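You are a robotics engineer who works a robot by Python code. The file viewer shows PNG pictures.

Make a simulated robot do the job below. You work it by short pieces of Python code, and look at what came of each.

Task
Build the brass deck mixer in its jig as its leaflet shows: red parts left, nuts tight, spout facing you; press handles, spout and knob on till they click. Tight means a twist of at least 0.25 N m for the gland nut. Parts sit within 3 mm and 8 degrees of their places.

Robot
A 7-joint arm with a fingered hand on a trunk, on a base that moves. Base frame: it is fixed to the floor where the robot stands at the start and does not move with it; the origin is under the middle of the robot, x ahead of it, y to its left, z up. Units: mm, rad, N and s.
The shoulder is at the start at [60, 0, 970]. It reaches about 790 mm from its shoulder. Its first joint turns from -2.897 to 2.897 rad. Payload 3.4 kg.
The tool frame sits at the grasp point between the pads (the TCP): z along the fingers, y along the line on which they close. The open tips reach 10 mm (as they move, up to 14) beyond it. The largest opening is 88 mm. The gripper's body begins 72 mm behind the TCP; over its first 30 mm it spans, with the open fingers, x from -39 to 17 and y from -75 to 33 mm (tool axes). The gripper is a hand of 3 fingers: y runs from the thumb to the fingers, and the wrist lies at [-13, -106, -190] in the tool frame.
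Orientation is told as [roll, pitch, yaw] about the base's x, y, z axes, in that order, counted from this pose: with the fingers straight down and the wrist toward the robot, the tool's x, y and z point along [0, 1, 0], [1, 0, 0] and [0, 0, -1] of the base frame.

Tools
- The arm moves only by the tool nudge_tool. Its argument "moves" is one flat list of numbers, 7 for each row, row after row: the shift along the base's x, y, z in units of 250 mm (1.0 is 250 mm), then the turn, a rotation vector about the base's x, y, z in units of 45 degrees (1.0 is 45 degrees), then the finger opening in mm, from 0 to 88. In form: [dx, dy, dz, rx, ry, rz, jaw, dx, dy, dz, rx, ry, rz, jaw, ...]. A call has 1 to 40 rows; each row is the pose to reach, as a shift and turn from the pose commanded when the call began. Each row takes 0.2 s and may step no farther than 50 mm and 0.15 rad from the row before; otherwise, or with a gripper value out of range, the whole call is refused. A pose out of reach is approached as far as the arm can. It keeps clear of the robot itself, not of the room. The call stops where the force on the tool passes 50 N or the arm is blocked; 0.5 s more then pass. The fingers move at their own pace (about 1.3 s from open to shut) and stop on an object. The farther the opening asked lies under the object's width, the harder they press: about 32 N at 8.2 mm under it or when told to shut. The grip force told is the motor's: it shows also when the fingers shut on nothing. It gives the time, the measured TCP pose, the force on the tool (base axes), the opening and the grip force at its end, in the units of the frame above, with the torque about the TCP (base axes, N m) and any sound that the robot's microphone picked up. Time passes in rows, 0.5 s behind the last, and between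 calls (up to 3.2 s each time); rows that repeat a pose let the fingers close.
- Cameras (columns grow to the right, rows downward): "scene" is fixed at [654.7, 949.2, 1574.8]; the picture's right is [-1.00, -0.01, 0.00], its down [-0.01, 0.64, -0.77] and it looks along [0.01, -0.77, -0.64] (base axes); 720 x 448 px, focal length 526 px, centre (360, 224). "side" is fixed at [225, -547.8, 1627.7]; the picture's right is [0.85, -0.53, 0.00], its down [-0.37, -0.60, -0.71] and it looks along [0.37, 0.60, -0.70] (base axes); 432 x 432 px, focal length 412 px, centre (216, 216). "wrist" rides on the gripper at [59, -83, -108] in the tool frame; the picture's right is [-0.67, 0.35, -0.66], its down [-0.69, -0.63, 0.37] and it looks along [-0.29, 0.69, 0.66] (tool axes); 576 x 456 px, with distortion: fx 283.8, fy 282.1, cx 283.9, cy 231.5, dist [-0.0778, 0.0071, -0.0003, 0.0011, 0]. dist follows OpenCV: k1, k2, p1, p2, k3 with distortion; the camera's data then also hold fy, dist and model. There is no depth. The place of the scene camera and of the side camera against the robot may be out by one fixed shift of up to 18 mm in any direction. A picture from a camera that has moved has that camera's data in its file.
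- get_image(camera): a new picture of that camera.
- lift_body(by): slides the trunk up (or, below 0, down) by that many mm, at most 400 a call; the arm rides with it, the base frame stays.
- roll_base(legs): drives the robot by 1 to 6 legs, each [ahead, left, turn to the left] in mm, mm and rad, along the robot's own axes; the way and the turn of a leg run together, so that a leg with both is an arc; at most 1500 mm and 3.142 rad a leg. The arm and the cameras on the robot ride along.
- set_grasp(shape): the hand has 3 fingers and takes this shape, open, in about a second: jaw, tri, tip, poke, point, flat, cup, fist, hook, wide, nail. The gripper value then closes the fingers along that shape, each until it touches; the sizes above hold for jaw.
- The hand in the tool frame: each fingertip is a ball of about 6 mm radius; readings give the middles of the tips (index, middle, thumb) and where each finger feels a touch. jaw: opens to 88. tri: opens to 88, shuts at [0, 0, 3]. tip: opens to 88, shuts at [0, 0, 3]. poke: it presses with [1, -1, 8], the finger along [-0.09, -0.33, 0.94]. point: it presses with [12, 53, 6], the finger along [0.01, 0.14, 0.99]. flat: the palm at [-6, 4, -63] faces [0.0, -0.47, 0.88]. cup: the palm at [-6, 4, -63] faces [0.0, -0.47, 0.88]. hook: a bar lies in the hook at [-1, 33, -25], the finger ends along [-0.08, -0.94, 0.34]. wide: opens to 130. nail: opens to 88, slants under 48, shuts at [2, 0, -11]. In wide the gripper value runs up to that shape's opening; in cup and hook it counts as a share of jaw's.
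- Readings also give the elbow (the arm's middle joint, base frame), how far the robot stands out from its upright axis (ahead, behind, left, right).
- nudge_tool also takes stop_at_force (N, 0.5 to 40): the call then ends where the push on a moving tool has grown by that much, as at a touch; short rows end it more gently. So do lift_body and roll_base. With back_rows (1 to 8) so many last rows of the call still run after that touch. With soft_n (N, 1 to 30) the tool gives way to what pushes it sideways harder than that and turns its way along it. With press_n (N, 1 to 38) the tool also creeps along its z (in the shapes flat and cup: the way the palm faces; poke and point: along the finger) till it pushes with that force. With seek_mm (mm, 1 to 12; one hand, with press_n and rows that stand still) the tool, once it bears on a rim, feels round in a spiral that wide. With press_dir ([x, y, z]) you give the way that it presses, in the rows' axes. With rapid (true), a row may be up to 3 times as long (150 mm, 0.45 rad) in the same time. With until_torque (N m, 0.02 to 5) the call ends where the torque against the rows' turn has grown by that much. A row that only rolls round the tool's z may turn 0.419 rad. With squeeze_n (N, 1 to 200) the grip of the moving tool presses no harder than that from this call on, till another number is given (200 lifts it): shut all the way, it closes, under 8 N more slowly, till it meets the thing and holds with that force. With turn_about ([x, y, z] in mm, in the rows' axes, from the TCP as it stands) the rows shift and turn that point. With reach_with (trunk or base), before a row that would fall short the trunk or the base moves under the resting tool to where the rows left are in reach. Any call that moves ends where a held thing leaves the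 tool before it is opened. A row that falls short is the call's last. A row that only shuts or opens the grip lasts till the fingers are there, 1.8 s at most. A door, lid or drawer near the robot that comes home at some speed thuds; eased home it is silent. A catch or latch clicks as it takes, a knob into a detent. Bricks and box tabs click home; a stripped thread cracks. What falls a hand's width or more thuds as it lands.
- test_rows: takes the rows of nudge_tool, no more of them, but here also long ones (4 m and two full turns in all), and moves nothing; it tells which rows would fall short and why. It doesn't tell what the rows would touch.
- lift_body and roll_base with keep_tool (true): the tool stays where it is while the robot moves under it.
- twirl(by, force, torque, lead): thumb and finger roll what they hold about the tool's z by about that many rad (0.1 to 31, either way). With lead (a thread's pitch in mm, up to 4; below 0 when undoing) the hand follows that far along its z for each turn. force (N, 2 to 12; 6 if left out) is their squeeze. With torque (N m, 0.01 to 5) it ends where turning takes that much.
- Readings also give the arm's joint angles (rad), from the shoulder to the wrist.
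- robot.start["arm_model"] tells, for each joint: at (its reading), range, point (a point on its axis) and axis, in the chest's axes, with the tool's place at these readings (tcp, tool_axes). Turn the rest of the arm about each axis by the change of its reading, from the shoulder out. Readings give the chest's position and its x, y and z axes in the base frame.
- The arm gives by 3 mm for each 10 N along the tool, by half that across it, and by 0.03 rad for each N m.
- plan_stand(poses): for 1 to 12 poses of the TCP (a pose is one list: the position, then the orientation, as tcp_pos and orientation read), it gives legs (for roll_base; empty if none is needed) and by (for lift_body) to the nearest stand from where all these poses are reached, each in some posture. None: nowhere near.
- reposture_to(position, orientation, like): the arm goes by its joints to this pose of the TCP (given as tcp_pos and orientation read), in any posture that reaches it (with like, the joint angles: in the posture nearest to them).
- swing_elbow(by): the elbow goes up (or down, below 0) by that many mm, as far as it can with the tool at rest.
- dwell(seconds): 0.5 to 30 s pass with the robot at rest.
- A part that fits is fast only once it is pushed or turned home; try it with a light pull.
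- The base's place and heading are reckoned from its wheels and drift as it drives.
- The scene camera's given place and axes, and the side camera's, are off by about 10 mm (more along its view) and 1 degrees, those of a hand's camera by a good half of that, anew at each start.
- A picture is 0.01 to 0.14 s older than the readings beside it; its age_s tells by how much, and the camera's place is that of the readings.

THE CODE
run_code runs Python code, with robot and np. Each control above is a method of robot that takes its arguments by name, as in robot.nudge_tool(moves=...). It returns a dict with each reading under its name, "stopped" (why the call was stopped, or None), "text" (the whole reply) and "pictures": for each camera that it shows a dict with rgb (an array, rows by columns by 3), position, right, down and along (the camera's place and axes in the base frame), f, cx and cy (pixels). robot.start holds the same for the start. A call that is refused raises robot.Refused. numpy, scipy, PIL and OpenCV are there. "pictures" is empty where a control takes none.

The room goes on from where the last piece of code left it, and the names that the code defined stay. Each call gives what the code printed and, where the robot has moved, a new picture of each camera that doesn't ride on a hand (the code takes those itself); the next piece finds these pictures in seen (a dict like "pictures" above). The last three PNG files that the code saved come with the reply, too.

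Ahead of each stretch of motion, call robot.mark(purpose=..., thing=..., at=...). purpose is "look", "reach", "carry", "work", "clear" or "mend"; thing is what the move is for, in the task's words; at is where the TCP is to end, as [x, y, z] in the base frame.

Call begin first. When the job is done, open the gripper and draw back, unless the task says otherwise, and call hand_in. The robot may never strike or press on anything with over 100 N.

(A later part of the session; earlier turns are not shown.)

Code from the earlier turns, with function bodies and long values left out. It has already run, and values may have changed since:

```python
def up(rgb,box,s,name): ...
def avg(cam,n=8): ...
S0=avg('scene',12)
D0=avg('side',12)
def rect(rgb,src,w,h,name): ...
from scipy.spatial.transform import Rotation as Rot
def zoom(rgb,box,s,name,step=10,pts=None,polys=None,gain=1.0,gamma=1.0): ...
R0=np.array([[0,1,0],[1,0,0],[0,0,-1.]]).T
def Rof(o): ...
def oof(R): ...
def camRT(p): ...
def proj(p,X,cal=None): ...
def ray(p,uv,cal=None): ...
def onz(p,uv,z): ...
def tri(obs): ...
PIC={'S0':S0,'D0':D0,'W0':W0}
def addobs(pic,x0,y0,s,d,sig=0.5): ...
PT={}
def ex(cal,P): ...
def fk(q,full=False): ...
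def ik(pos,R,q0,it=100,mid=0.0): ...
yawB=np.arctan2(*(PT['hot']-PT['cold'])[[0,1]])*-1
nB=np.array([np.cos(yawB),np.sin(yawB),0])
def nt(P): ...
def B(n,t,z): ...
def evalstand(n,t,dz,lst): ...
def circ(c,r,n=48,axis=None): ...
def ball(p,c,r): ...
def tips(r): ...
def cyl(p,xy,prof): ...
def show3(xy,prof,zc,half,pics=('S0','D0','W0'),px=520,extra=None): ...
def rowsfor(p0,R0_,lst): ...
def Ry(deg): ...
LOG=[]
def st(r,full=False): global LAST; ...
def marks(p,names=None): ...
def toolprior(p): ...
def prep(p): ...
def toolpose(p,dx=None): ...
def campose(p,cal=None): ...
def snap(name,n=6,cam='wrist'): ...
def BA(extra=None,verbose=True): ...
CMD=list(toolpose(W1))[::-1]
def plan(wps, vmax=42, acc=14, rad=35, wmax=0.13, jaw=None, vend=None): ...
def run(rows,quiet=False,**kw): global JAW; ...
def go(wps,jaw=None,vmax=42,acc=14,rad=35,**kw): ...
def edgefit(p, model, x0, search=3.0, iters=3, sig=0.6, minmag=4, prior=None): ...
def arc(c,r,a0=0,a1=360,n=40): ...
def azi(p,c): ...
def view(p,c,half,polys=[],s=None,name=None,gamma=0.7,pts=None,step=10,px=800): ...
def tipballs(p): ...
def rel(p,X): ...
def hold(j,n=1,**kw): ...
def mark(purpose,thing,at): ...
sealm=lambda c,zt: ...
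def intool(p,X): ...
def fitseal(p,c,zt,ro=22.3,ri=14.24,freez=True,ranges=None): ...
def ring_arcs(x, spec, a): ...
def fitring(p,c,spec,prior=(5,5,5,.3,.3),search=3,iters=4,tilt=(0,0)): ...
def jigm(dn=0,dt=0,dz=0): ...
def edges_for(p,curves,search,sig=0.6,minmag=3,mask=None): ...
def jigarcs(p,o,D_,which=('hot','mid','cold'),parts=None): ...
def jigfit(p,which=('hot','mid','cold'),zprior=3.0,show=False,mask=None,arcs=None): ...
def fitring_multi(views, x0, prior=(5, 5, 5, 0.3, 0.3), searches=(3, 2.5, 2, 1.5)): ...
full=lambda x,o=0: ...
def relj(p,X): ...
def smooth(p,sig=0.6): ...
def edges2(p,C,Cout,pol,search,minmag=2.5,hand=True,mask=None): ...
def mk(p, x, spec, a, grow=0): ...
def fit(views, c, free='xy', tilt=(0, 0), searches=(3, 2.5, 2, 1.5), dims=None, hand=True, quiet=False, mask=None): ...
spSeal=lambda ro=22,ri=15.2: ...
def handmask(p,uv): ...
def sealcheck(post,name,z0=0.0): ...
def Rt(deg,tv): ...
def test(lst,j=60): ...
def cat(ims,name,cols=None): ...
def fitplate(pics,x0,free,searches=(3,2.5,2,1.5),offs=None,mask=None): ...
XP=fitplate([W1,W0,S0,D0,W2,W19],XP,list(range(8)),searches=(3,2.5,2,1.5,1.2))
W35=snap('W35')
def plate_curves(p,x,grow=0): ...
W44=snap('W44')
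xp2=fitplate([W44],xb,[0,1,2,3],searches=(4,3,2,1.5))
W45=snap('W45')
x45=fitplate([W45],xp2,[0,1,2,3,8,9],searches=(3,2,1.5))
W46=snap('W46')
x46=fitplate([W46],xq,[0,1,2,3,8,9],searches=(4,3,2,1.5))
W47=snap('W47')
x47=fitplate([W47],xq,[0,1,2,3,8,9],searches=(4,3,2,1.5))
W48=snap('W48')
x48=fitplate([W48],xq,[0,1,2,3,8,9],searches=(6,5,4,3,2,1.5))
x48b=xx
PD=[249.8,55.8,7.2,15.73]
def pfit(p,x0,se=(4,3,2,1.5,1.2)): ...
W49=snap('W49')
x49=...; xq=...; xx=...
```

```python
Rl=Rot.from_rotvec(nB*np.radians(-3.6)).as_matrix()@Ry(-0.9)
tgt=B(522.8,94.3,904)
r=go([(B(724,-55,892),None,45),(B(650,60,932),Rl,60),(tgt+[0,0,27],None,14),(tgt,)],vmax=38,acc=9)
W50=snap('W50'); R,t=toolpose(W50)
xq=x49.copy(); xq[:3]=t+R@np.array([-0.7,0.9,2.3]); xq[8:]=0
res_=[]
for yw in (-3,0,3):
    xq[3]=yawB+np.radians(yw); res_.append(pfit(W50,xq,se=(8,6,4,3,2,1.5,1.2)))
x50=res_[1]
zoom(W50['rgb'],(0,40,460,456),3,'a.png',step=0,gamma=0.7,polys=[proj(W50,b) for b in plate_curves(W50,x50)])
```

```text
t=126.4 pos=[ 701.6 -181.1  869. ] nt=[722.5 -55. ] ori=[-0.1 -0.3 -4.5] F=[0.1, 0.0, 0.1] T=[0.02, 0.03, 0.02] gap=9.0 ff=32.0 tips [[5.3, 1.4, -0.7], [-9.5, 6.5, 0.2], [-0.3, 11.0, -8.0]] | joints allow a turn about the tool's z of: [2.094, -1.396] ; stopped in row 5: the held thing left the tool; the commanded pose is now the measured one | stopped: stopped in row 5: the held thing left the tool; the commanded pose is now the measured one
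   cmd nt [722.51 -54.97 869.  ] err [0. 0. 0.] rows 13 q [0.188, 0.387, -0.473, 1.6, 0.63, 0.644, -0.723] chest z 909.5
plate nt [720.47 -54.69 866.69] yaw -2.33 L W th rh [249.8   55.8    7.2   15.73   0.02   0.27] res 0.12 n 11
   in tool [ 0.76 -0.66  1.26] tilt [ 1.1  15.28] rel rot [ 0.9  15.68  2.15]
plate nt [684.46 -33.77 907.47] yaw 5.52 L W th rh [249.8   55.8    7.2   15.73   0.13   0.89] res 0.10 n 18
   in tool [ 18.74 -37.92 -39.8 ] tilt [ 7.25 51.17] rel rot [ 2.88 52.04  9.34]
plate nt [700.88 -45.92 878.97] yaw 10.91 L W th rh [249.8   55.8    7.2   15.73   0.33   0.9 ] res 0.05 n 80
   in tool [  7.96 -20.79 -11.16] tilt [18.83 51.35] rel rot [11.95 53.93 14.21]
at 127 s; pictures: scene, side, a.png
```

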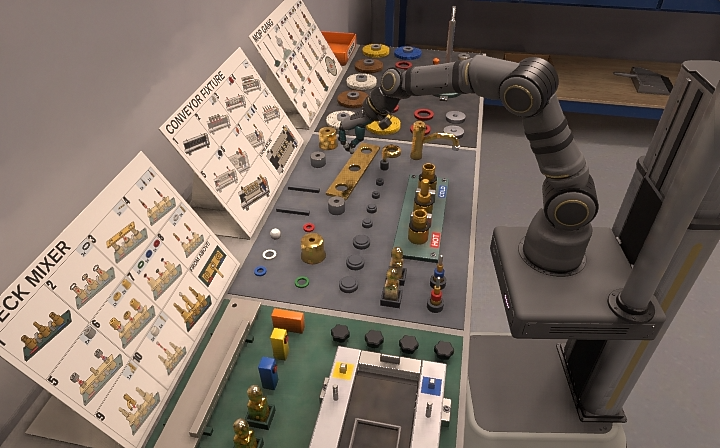

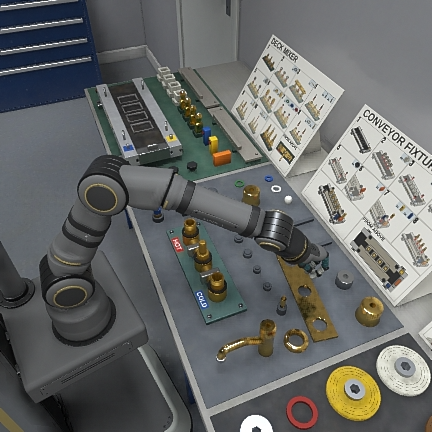

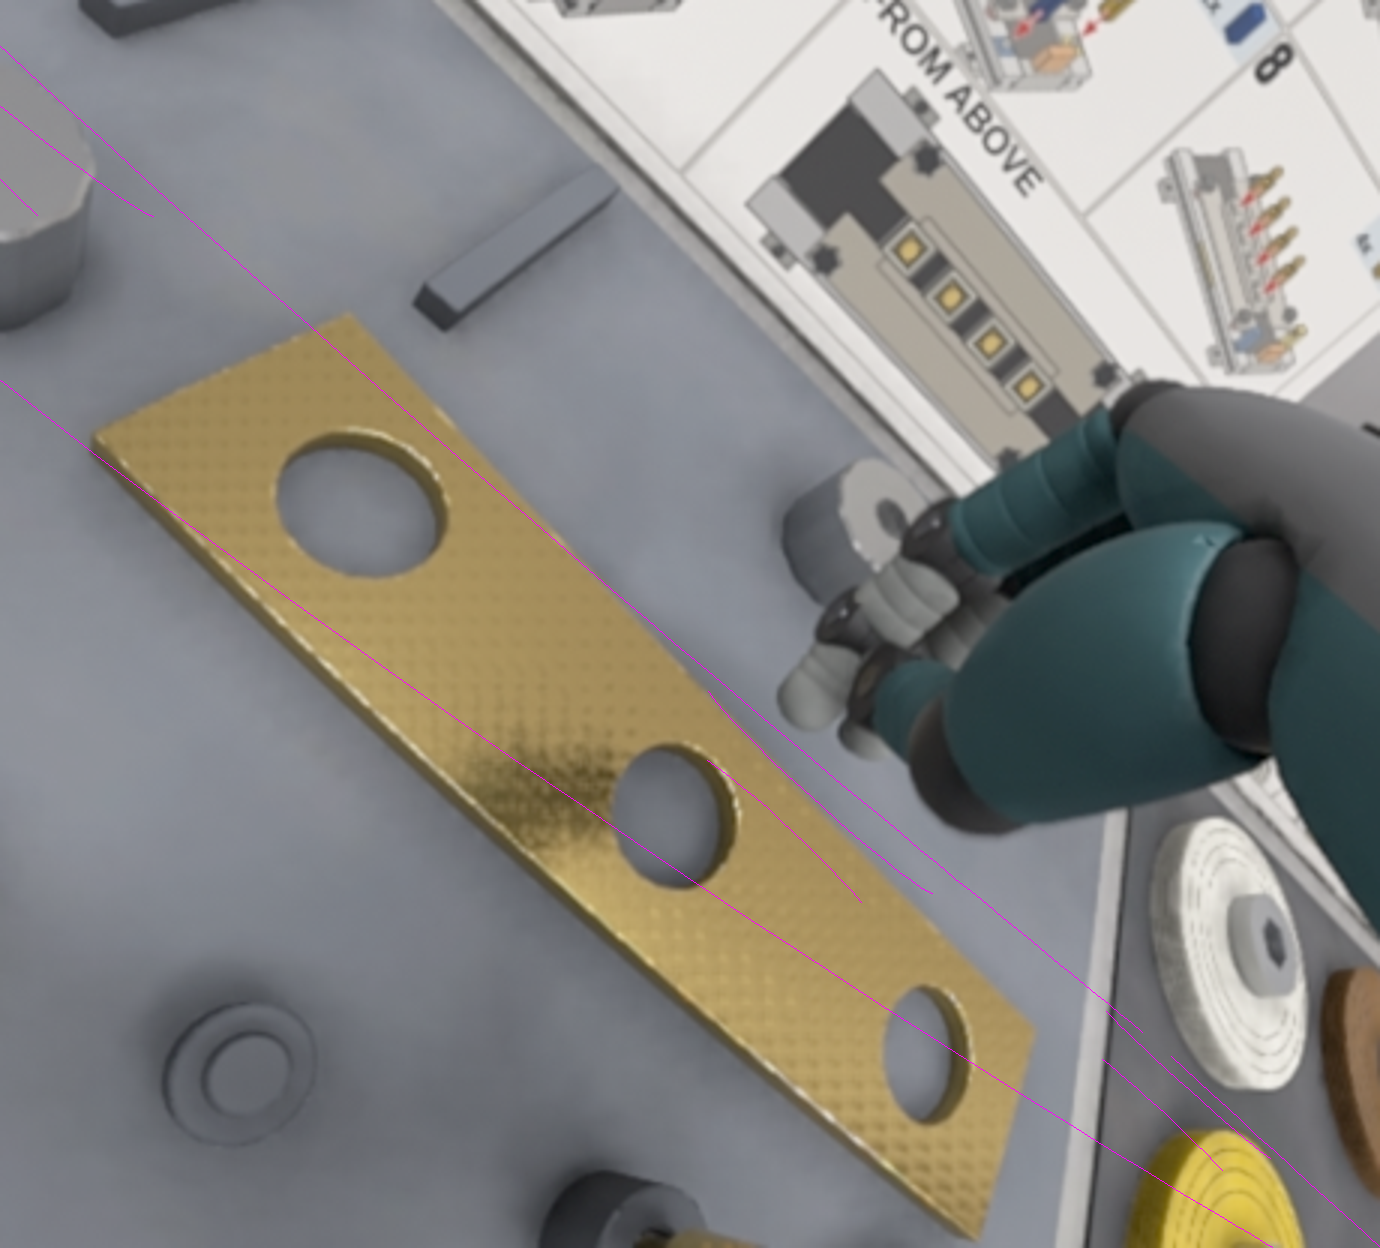

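```python
S=snap('S3',6,'scene');D=snap('D3',6,'side')
xq=np.array(list(B(722,-70,811))+[yawB+np.radians(-8)]+PD+[0,0])
xq=fitplate([S,D],xq,[0,1,3],searches=(10,8,6,4,3,2))
x50=pfit(W50,xq,se=(6,4,3,2,1.5)); XP2=x50.copy()
def P48(X,Y): return np.array([X/5-0.5,Y/5+40-0.5])
for nm,uv in (('near-left top',P48(693,206)),('near-right top',P48(762,264)),('far-right top',P48(1072,92)),('far-left top',P48(1027,45))): print(nm,nt(onz(W48,uv,811.6)))
print('near-right bottom',nt(onz(W48,P48(748,303),803.6)))
for nm,a,b in (('barA near',(447,449),(992,508)),('barA far',(261,436),(1149,462)),('barB near',(385,582),(889,370)),('barB far',(190,566),(1041,325))):
    print(nm,nt(tri([(S0,np.array(a)/6+[244.5,114.5]),(D0,np.array(b)/6+[139.5,164.5])])))
bar=lambda t0,t1,n0,n1,z:np.array([B(n0,t0,z),B(n1,t0,z),B(n1,t1,z),B(n0,t1,z),B(n0,t0,z)])
zoom(W50['rgb'],(0,30,420,456),3,'a.png',step=0,gamma=0.7,polys=[proj(W50,b) for b in plate_curves(W50,x50)],pts=marks(W50))
for k in ('nutA','nutB','shA','red','collar'): print(k,nt(PT[k]))
```

```text
plate nt [716.87 -62.56 811.  ] yaw -9.14 L W th rh [249.8   55.8    7.2   15.73   0.     0.  ] res 0.28 n 385
plate nt [718.01 -62.27 812.23] yaw -9.13 L W th rh [249.8   55.8    7.2   15.73   0.     0.  ] res 0.12 n 212
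   in tool [-6.91 -2.89 55.71] tilt [0.11 0.26] rel rot [ 0.18  0.65 -4.65]
near-left top [785.18  51.11 811.6 ]
near-right top [786.01  41.81 811.6 ]
far-right top [864.62  41.5  811.6 ]
far-left top [864.63  50.71 811.6 ]
near-right bottom [788.06  41.82 803.6 ]
barA near [783.24  46.41 809.74]
barA far [863.12  46.45 804.86]
barB near [784.09 135.31 809.15]
barB far [864.07 136.27 805.76]
nutA [817.42 -74.19 830.02]
nutB [723.96 108.03 830.1 ]
shA [ 814.37 -170.83  848.92]
red [770.38 186.25 807.2 ]
collar [ 635.26 -165.16  811.66]
at 127 s; pictures: a.png
```

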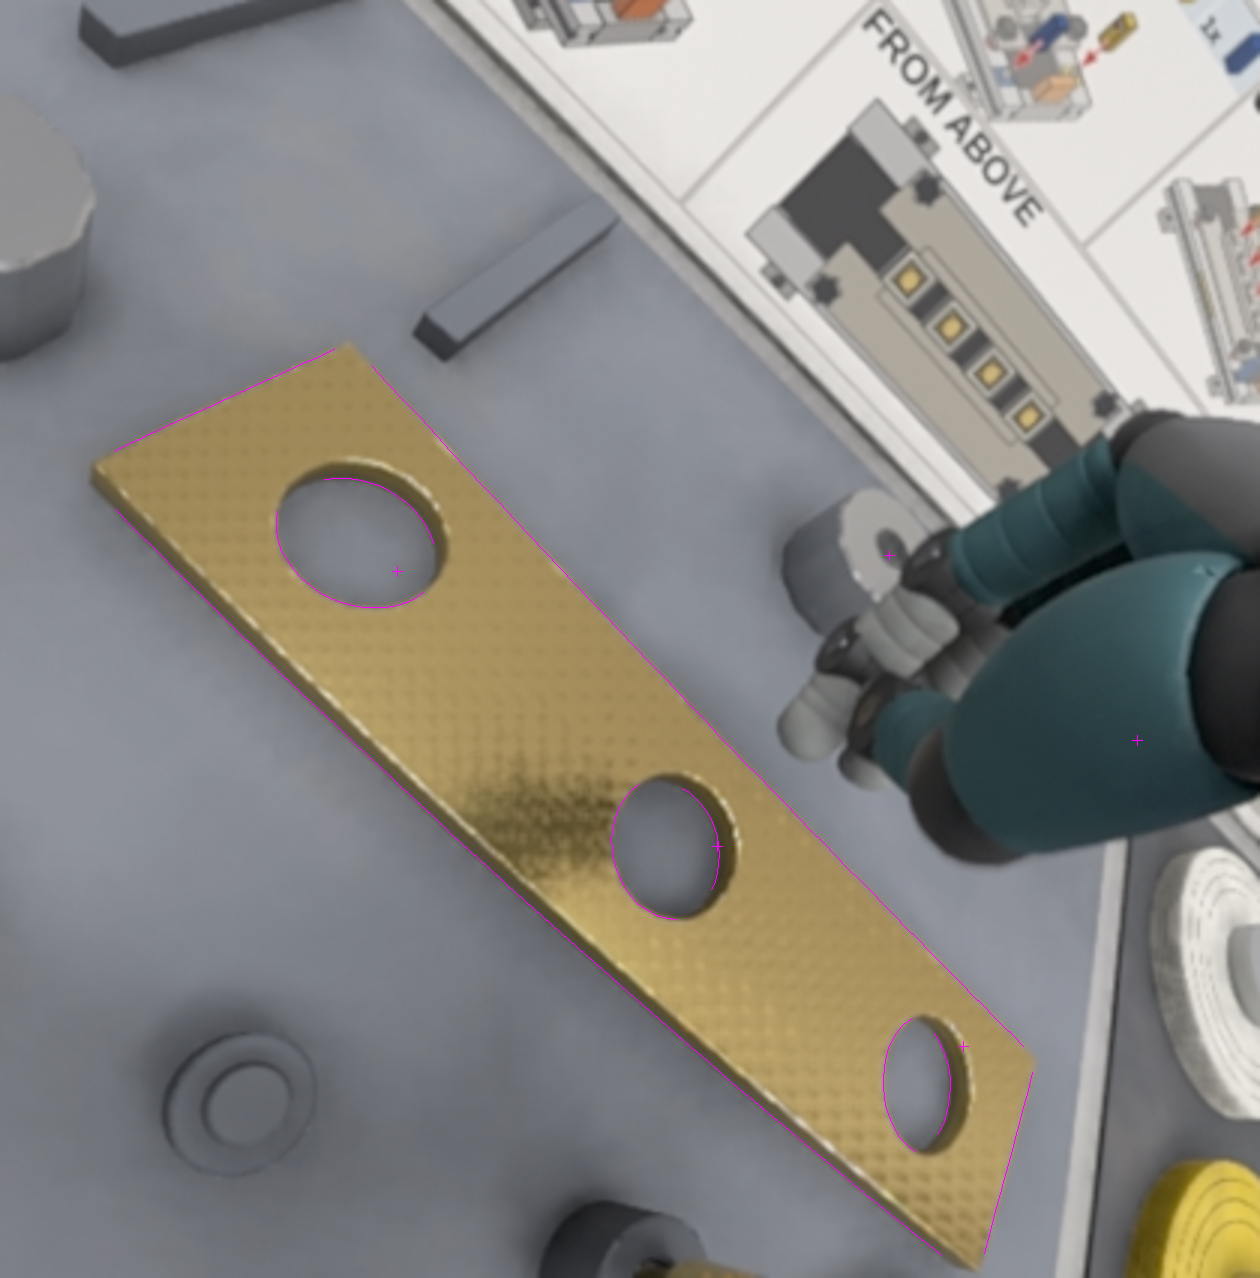

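```python
print('leaflet foot',nt(onz(S0,(251,238),801)),nt(onz(S0,(303,140),801)),nt(onz(W48,P48(1075,110),803)),nt(onz(W48,P48(1130,60),803)))
ypl=np.degrees(x50[3]-yawB); u=np.array([-np.sin(x50[3]),np.cos(x50[3]),0])
gp=x50[:3]+92*u
mark('mend','deck plate (prop one end on the rest bar)',gp)
tgt=rel(W50,gp+Ry(ypl)@np.array([1.2,0,-9.0]))
r=go([(tgt+B(-2,-12,30),Ry(ypl),22),(tgt,)],jaw=64,vmax=30,acc=12)
W51=snap('W51'); x51=pfit(W51,x50,se=(5,4,3,2,1.5)); u=np.array([-np.sin(x51[3]),np.cos(x51[3]),0]); print('grip point in tool',intool(W51,x51[:3]+92*u))
```

```text
leaflet foot [887.75 241.76 801.  ] [ 889.66 -182.58  801.  ] [876.34  42.09 803.  ] [902.09  44.85 803.  ]
t=128.4 pos=[727.3 -99.7 821.5] nt=[733.5  29.7] ori=[-0.1 -0.4 -9.1] F=[-0.8, -0.5, 0.1] T=[0.04, -0.03, 0.0] gap=63.0 ff=0.0 tips [[4.7, 37.8, 3.4], [-9.7, 37.8, 2.7], [0.8, -39.0, 2.3]] | joints allow a turn about the tool's z of: [1.92, -1.745] | stopped: None
   cmd nt [734.24  30.28 822.28] err [-0.83 -0.46 -0.78] rows 6 q [-0.082, 0.408, -0.511, 1.747, 0.485, 0.41, -0.374] chest z 909.5
plate nt [717.69 -63.92 811.53] yaw -9.21 L W th rh [249.8   55.8    7.2   15.73   0.     0.  ] res 0.11 n 171
   in tool [-94.78  -0.34   9.76] tilt [0.05 0.23] rel rot [ 0.17  0.68 -0.17]
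grip point in tool [-2.78 -0.07  9.56]
at 128 s; pictures: scene, side
```

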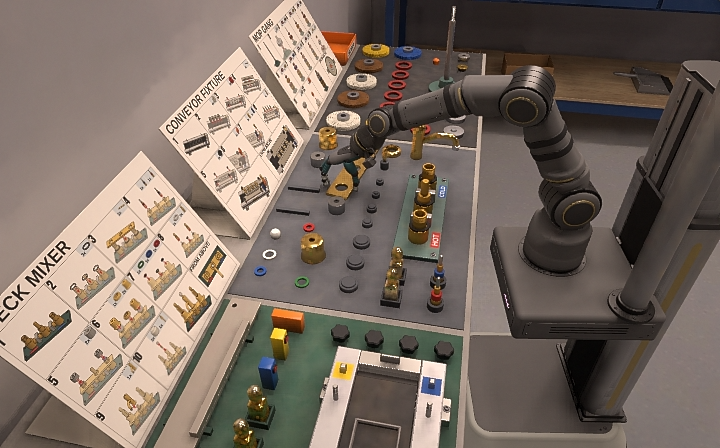

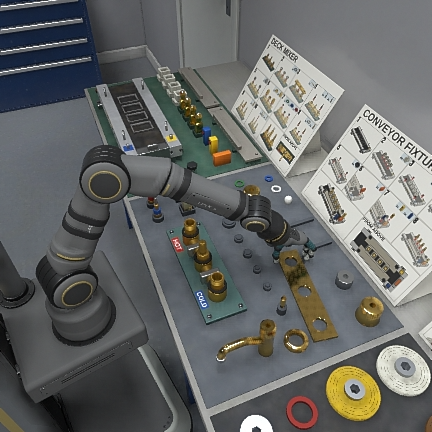

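```python
p=snap('W52'); s=snap('S4',4,'scene'); d=snap('D4',4,'side')
from PIL import Image
Image.fromarray(np.clip(p['rgb'],0,255).astype(np.uint8)).resize((1152,912),Image.LANCZOS).save('w.png')
Image.fromarray(np.clip(s['rgb'],0,255).astype(np.uint8)).resize((1440,896),Image.LANCZOS).save('s.png')
Image.fromarray(np.clip(d['rgb'],0,255).astype(np.uint8)).resize((1296,1296),Image.LANCZOS).save('d.png')
print(x51)
```

```text
[ 695.28 -189.06  811.53   -0.34  249.8    55.8     7.2    15.73    0.      0.  ]
at 128 s; pictures: w.png, s.png, d.png
```

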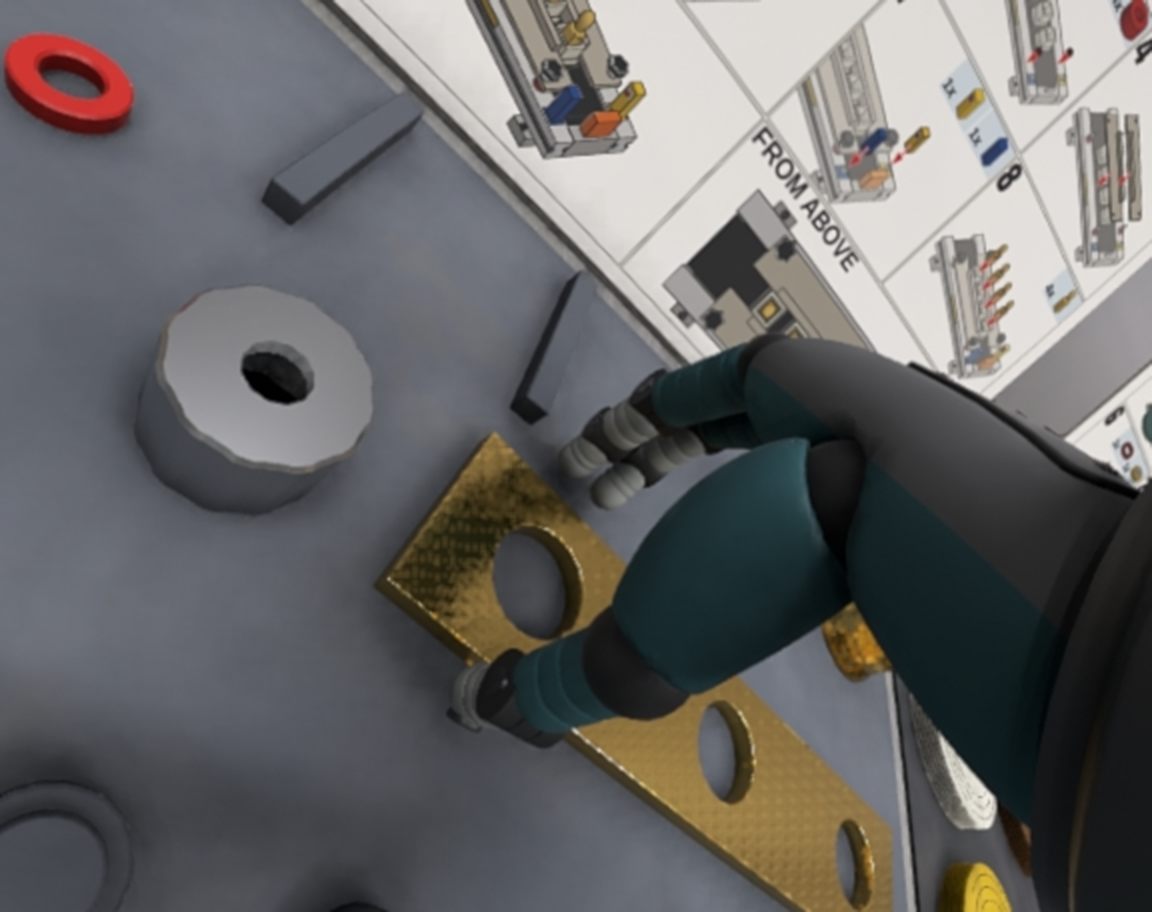

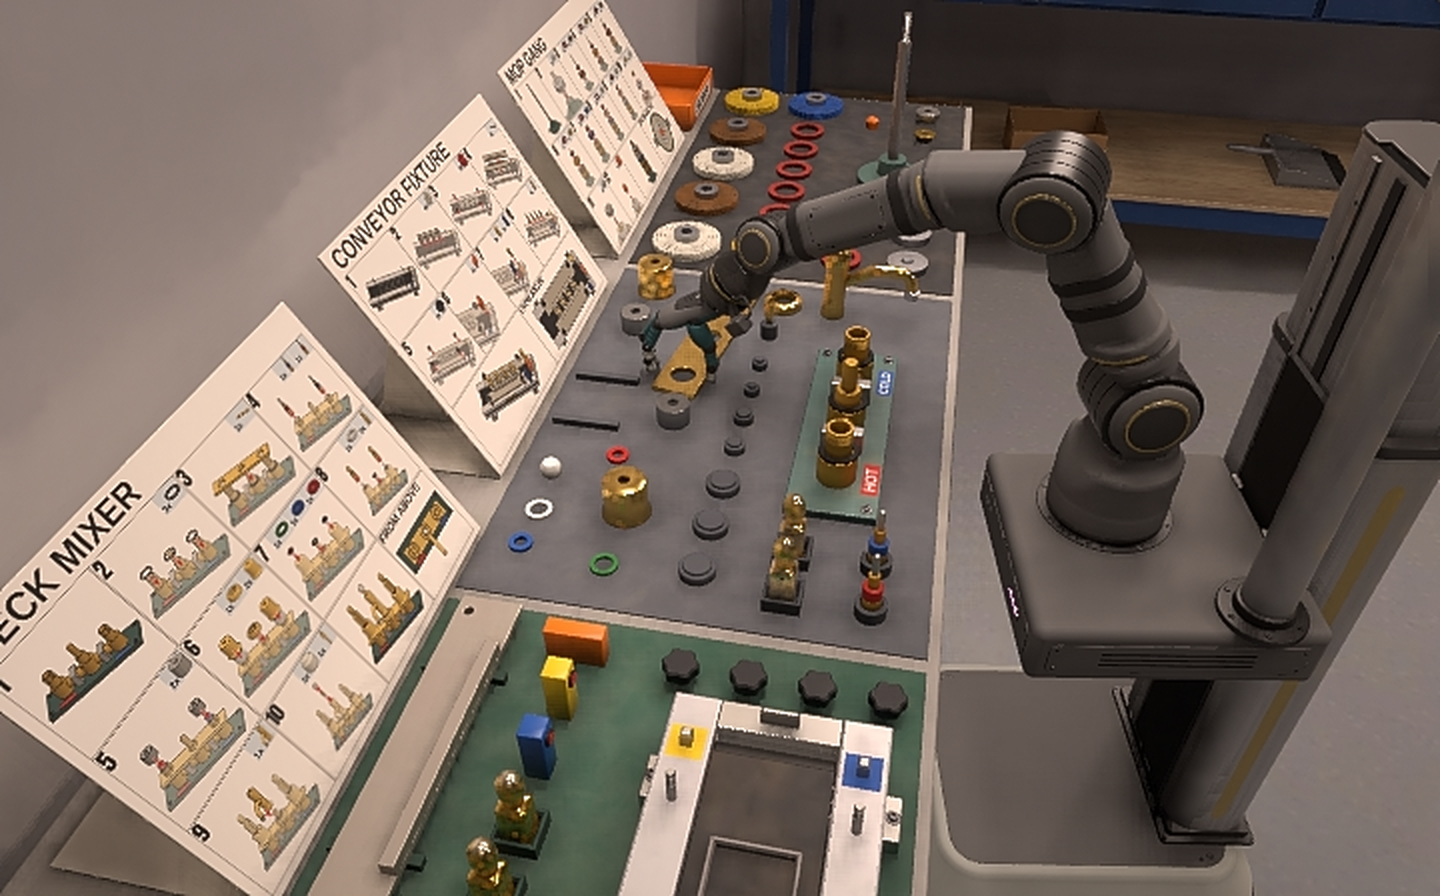

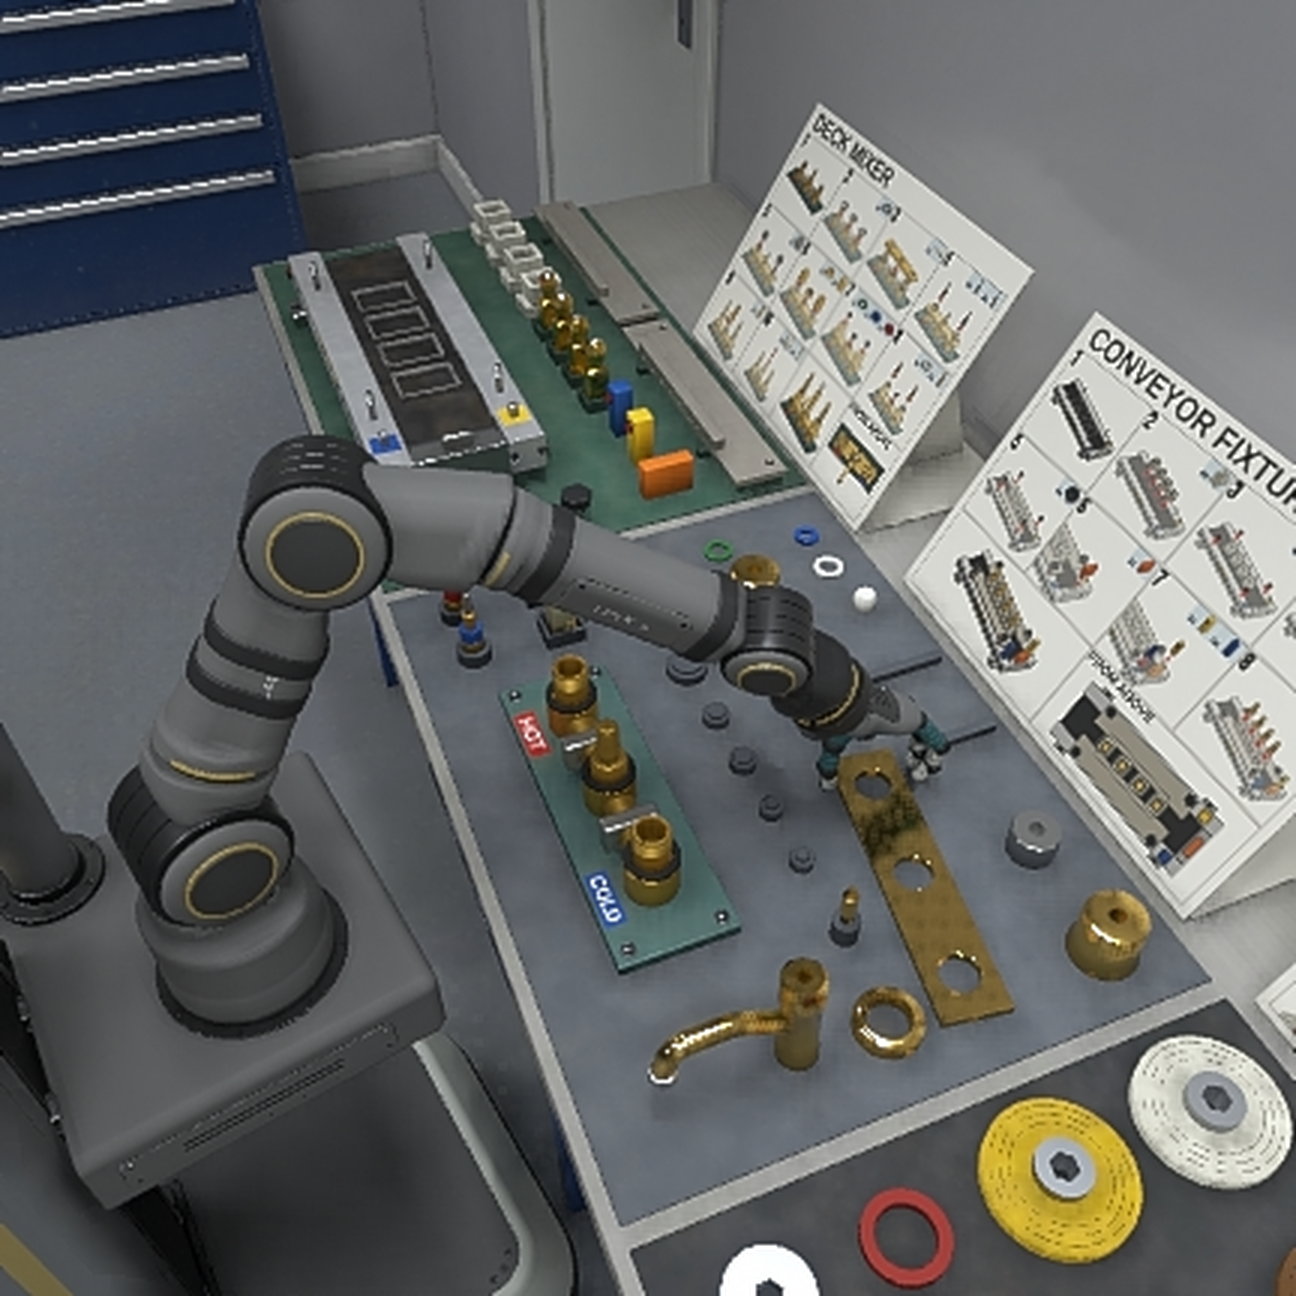

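```python
p0=CMD[0].copy(); R_=CMD[1]
rows=[(p0-[0,0,3],R_,64),(p0-[0,0,5.5],R_,64)]+[(p0-[0,0,6],R_,64)]*3
r=run(rows,press_n=7)
r=hold(0,6,press_n=7,squeeze_n=22)
p=snap('W53'); x53=pfit(p,x51)
Image.fromarray(np.clip(p['rgb'],0,255).astype(np.uint8)).resize((1152,912),Image.LANCZOS).save('w.png')
```

```text
t=129.7 pos=[ 728.  -100.4  812. ] nt=[734.3  29.1] ori=[ 0.  -0.5 -9.1] F=[1.2, 0.0, 9.9] T=[0.03, 0.15, -0.02] gap=62.4 ff=0.0 tips [[4.7, 37.8, 3.4], [-9.4, 37.9, 3.2], [0.8, -39.0, 2.3]] | mean force: [0.89, -0.11, 11.4] ; touch: [-, [-8.1, 37.7, 10.3], [3.2, -43.5, 10.2]] ; joints allow a turn about the tool's z of: [2.094, -1.745] | stopped: None
   cmd nt [734.31  29.11 812.  ] err [0. 0. 0.] rows 5 q [-0.059, 0.424, -0.487, 1.752, 0.506, 0.387, -0.396] chest z 908.5
t=131.6 pos=[727.3 -99.8 811.9] nt=[733.5  29.6] ori=[ 0.  -0.3 -9.1] F=[-0.3, 0.8, 7.9] T=[0.12, 0.22, 0.0] gap=47.3 ff=22.4 tips [[5.0, 31.0, 3.2], [-9.0, 30.4, 2.9], [-0.4, -32.1, 1.7]] | mean force: [-0.55, -0.02, 7.26] ; touch: [[4.8, 28.2, 2.9], [-9.6, 28.4, 3.9], [0.1, -30.3, 4.4]] ; joints allow a turn about the tool's z of: [2.094, -1.745] | stopped: None
   cmd nt [733.52  29.58 811.9 ] err [0. 0. 0.] rows 6 q [-0.063, 0.422, -0.489, 1.752, 0.503, 0.393, -0.393] chest z 908.5
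plate nt [717.52 -63.6  811.04] yaw -8.98 L W th rh [249.8   55.8    7.2   15.73   0.     0.  ] res 0.07 n 165
   in tool [-94.76  -0.17   1.45] tilt [0.1  0.14] rel rot [0.15 0.53 0.05]
at 132 s; pictures: scene, side, w.png
```

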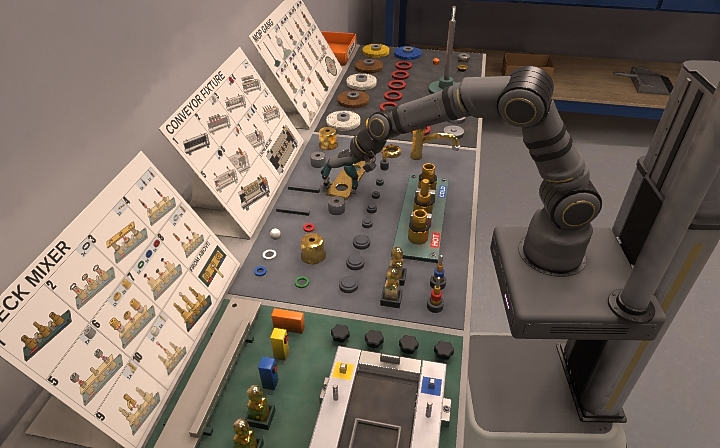

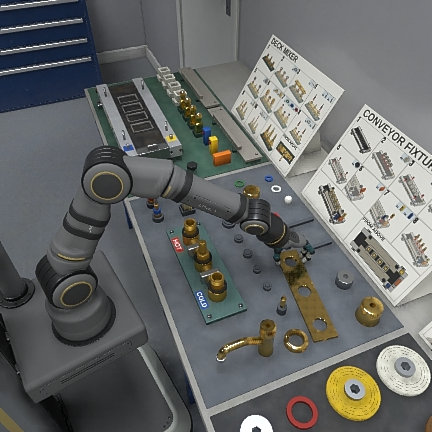

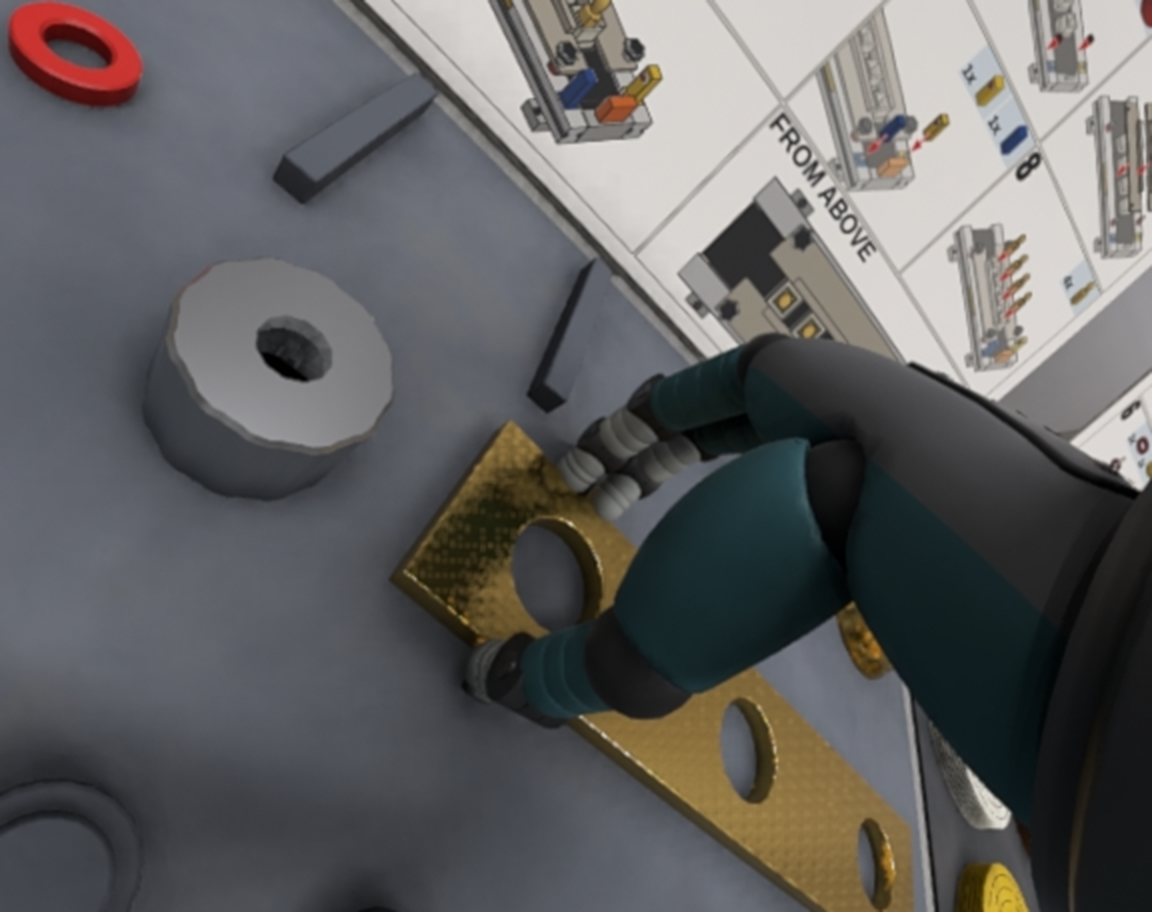

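```python
g0=nt(CMD[0]); th0=9.05; s_=219.7
u=lambda th:np.array([np.sin(np.radians(th)),np.cos(np.radians(th))])
E=g0[:2]-s_*u(th0)
TH=[9.05,9.2,10.0,12.0,15.2,18.8,21.8,23.8,24.6,24.8,24.8,24.8,24.8,24.8]
DD=[0,0,0,0,0,2,8,20,37,54,67,74,76,76]
ZZ=[6,12,16,17.5,17.5,17.5,17.5,17.5,17.5,17,15.5,13,10.5,9.5]
rows=[];dprev=0
for th,dd,zz in zip(TH,DD,ZZ):
    E=E+u(th)*(dd-dprev); dprev=dd
    g=E+s_*u(th); Rr=Ry(-th-0.05)
    tilt=np.arcsin(max(0,zz-3.5)/s_)
    Rr=Rot.from_rotvec(Rr[:,1]*tilt).as_matrix()@Rr
    rows.append((B(g[0],g[1],g0[2]+zz),Rr,0))
print(E,g,rows[-1][1][:,0],rows[5][1][:,0])
assert rows[5][1][2,0]>0
r=run(rows)
p=snap('W54')
Image.fromarray(np.clip(p['rgb'],0,255).astype(np.uint8)).resize((1152,912),Image.LANCZOS).save('w.png')
```

```text
[ 730.11 -118.08] [822.27  81.36] [0.57 0.82 0.03] [0.48 0.87 0.06]
t=134.9 pos=[822.1 -66.5 823.8] nt=[821.  79.] ori=[  1.5  -0.4 -25.5] F=[-6.7, -4.1, 7.8] T=[0.03, 0.12, -0.04] gap=45.6 ff=22.2 tips [[5.5, 28.8, 3.3], [-10.4, 31.4, 3.1], [-3.5, -32.6, 1.7]] | touch: [[5.1, 27.4, 2.3], [-9.6, 27.7, 2.2], [-3.4, -29.2, 2.2]] ; joints allow a turn about the tool's z of: [0.873, -1.396] | stopped: None
   cmd nt [822.27  81.36 821.4 ] err [-1.67 -2.07  2.4 ] rows 14 q [-0.279, 0.817, -0.742, 1.227, 0.393, 0.653, 0.274] chest z 910.0
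at 135 s; pictures: scene, side, w.png
```

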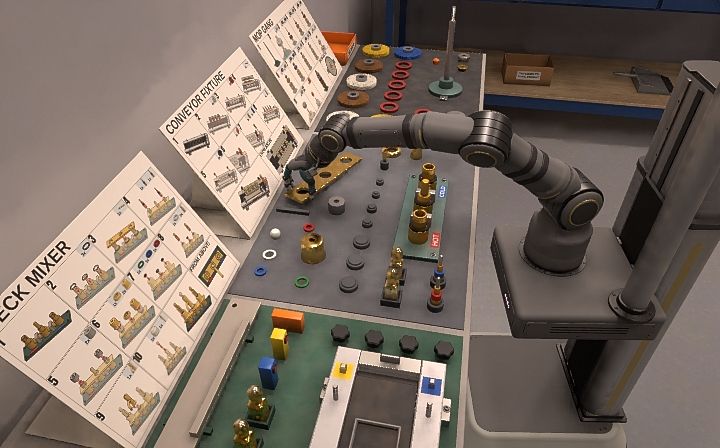

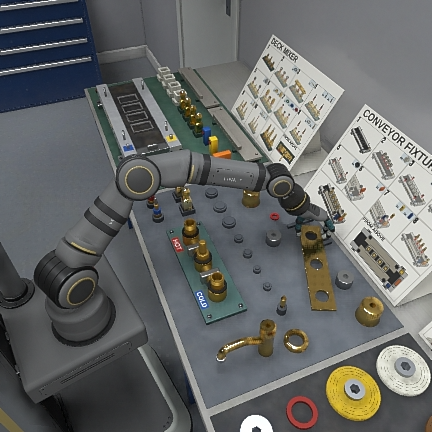

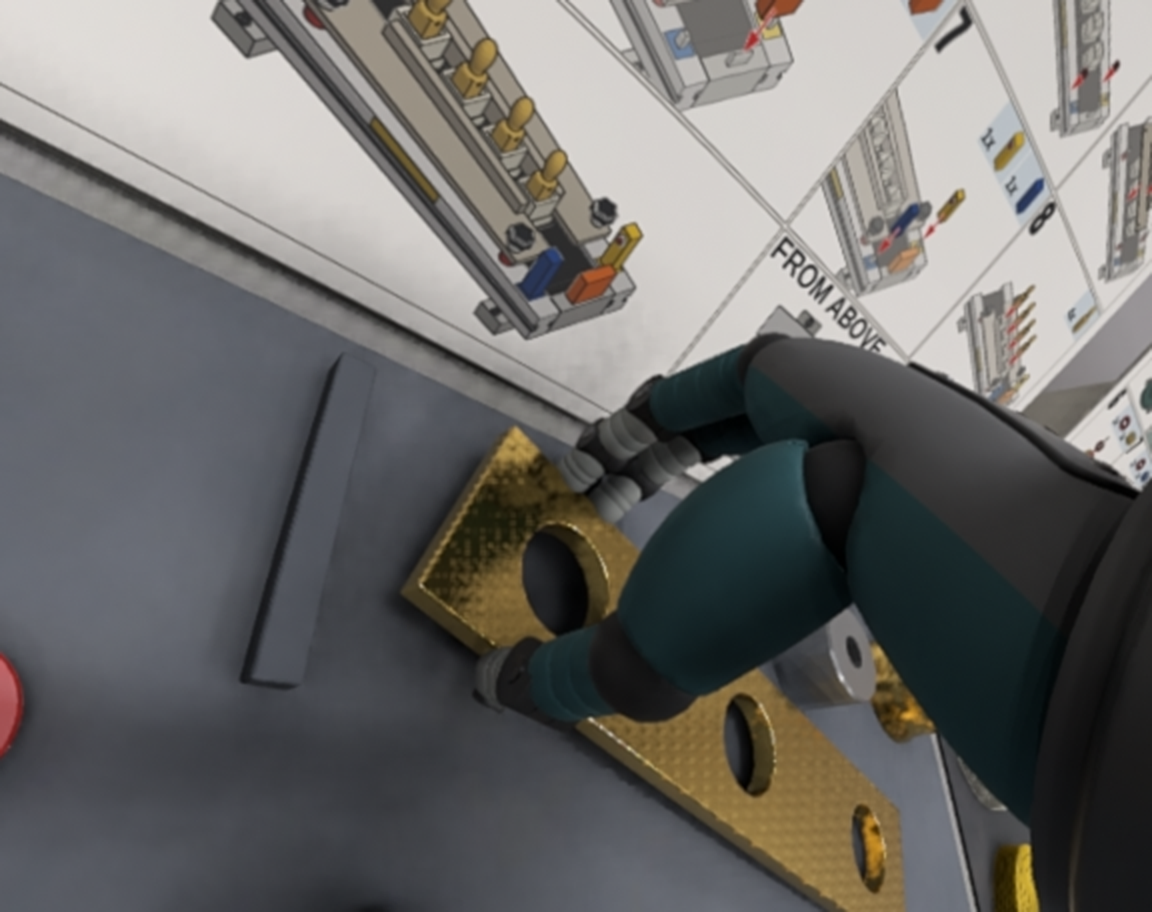

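```python
def plate_guess(p,pold,xold):
    R1,t1=toolpose(p); Ro,to=toolpose(pold)
    c=t1+R1@(Ro.T@(xold[:3]-to))
    Qo=Rot.from_euler('z',xold[3]).as_matrix()@Rot.from_rotvec([xold[8],xold[9],0]).as_matrix()
    Q=R1@Ro.T@Qo
    yaw=np.arctan2(-Q[0,1],Q[1,1]); rv=Rot.from_matrix(Rot.from_euler('z',-yaw).as_matrix()@Q).as_rotvec()
    x=xold.copy(); x[:3]=c; x[3]=yaw; x[8:10]=rv[:2]; return x
p=PIC['W54']
xg=plate_guess(p,PIC['W53'],x53); print(nt(xg[:3]),np.degrees(xg[3]-yawB),np.degrees(xg[8:]))
x54=pfit(p,xg,se=(6,5,4,3,2,1.5,1.2))
zoom(p['rgb'],(150,150,500,456),4,'w.png',step=0,polys=[proj(p,C) for C in plate_curves(p,x54)],gamma=0.7)
print(LOG[-1])
```

```text
[779.4   -6.32 820.  ] -25.3825286151681 [1.6  0.18]
plate nt [781.15  -9.28 818.8 ] yaw -23.04 L W th rh [249.8   55.8    7.2   15.73   0.06   0.03] res 0.17 n 174
   in tool [-96.71   2.68   2.62] tilt [3.22 1.62] rel rot [1.75 2.08 2.37]
time_s: 134.9
tcp_pos: [822.1, -66.5, 823.8]
orientation: [0.027, -0.007, -0.621]
wrist_force: [-6.7, -4.1, 7.8]
ft_torque: [0.03, 0.12, -0.04]
finger_gap: 45.6
finger_force: 22.2
shape: jaw
fingertips: [[5.5, 28.8, 3.3], [-10.4, 31.4, 3.1], [-3.5, -32.6, 1.7]]
touch: [[5.1, 27.4, 2.3], [-9.6, 27.7, 2.2], [-3.4, -29.2, 2.2]]
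joint angles: [-0.279, 0.817, -0.742, 1.227, 0.393, 0.653, 0.274]
elbow: [440.5, 94.5, 1069.7]
joints allow a turn about the tool's z of: [0.873, -1.396]
trunk travel left (down, up): [-383.0, 207.0]
robot x, y, heading: [178.2, 59.7, 0.005]
stands out: [692.0, 267.0, 265.0, 264.0]
chest position: [175.0, 60.4, 910.0]
chest axes: [[1.0, 0.0029, 0.0015], [-0.0029, 1.0, -0.0001], [-0.0015, 0.0001, 1.0]]
at 135 s; pictures: w.png
```

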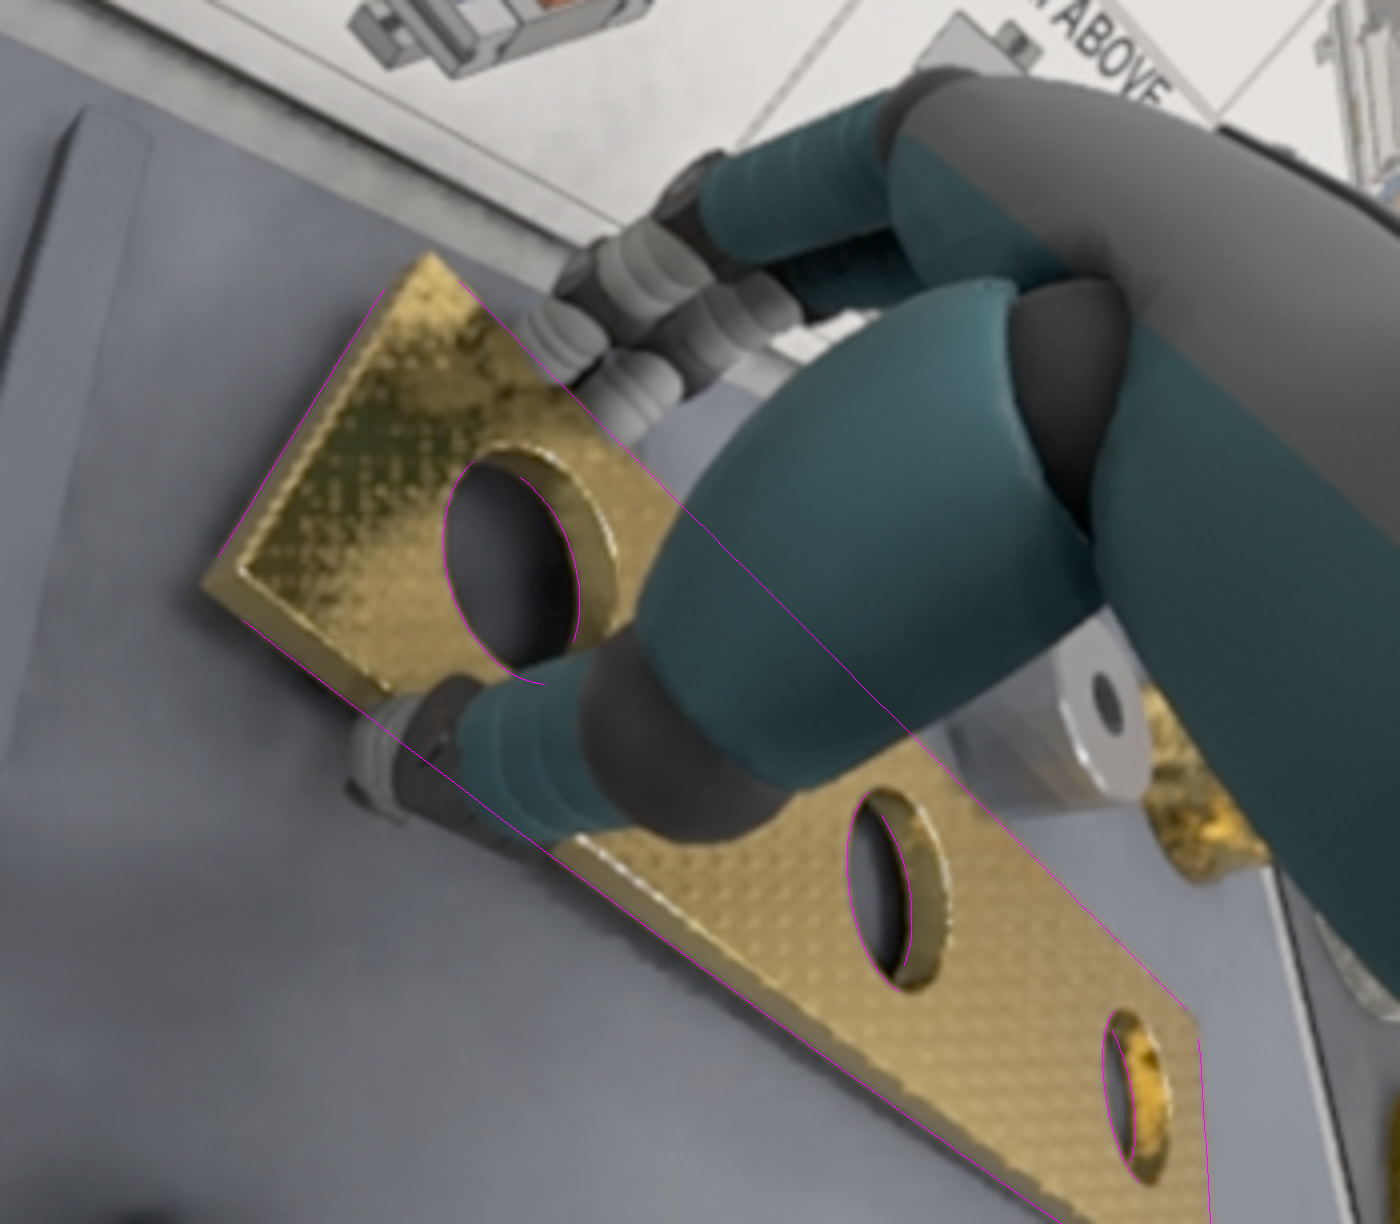

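```python
mark("mend","deck plate (grip its middle, now raised)",B(781,-9,815))
pc=np.array(LAST['tcp_pos']); Rc=CMD[1]
rows=[(pc+[0,0,-0.5],Rc,62),(pc+[0,0,0.5],Rc,68)]
CMDs=[CMD[0].copy(),CMD[1].copy()]; CMD[0]=rows[-1][0]
rows+=plan([(pc+[0,0,9],None,8),(B(781,-8,832),Ry(-23.5),10),(B(781,-8,826),Ry(-23.5))],vmax=30,acc=10,jaw=68)
CMD[0]=CMDs[0]
r=run(rows)
p=snap('W55')
x55=pfit(p,x54,se=(6,5,4,3,2,1.5,1.2))
zoom(p['rgb'],(100,100,500,456),3,'w.png',step=0,polys=[proj(p,C) for C in plate_curves(p,x55)],gamma=0.7)
```

```text
t=137.0 pos=[ 766.3 -144.7  823.2] nt=[779.8  -7.8] ori=[  0.2  -0.4 -23.6] F=[-0.4, 0.4, -0.6] T=[0.0, 0.0, 0.0] gap=65.9 ff=0.0 tips [[5.5, 39.8, 3.3], [-8.3, 40.4, 2.7], [-0.5, -40.9, 2.3]] | joints allow a turn about the tool's z of: [1.222, -1.396] | stopped: None
   cmd nt [781.  -8. 826.] err [-1.14  0.44 -2.8 ] rows 8 q [-0.113, 0.642, -0.654, 1.457, 0.415, 0.527, -0.014] chest z 909.3
plate nt [781.7   -8.66 818.68] yaw -22.91 L W th rh [249.8   55.8    7.2   15.73   0.06   0.02] res 0.18 n 204
   in tool [-0.96  2.63  4.34] tilt [3.19 1.41] rel rot [3.11 1.86 0.68]
at 137 s; pictures: scene, side, w.png
```

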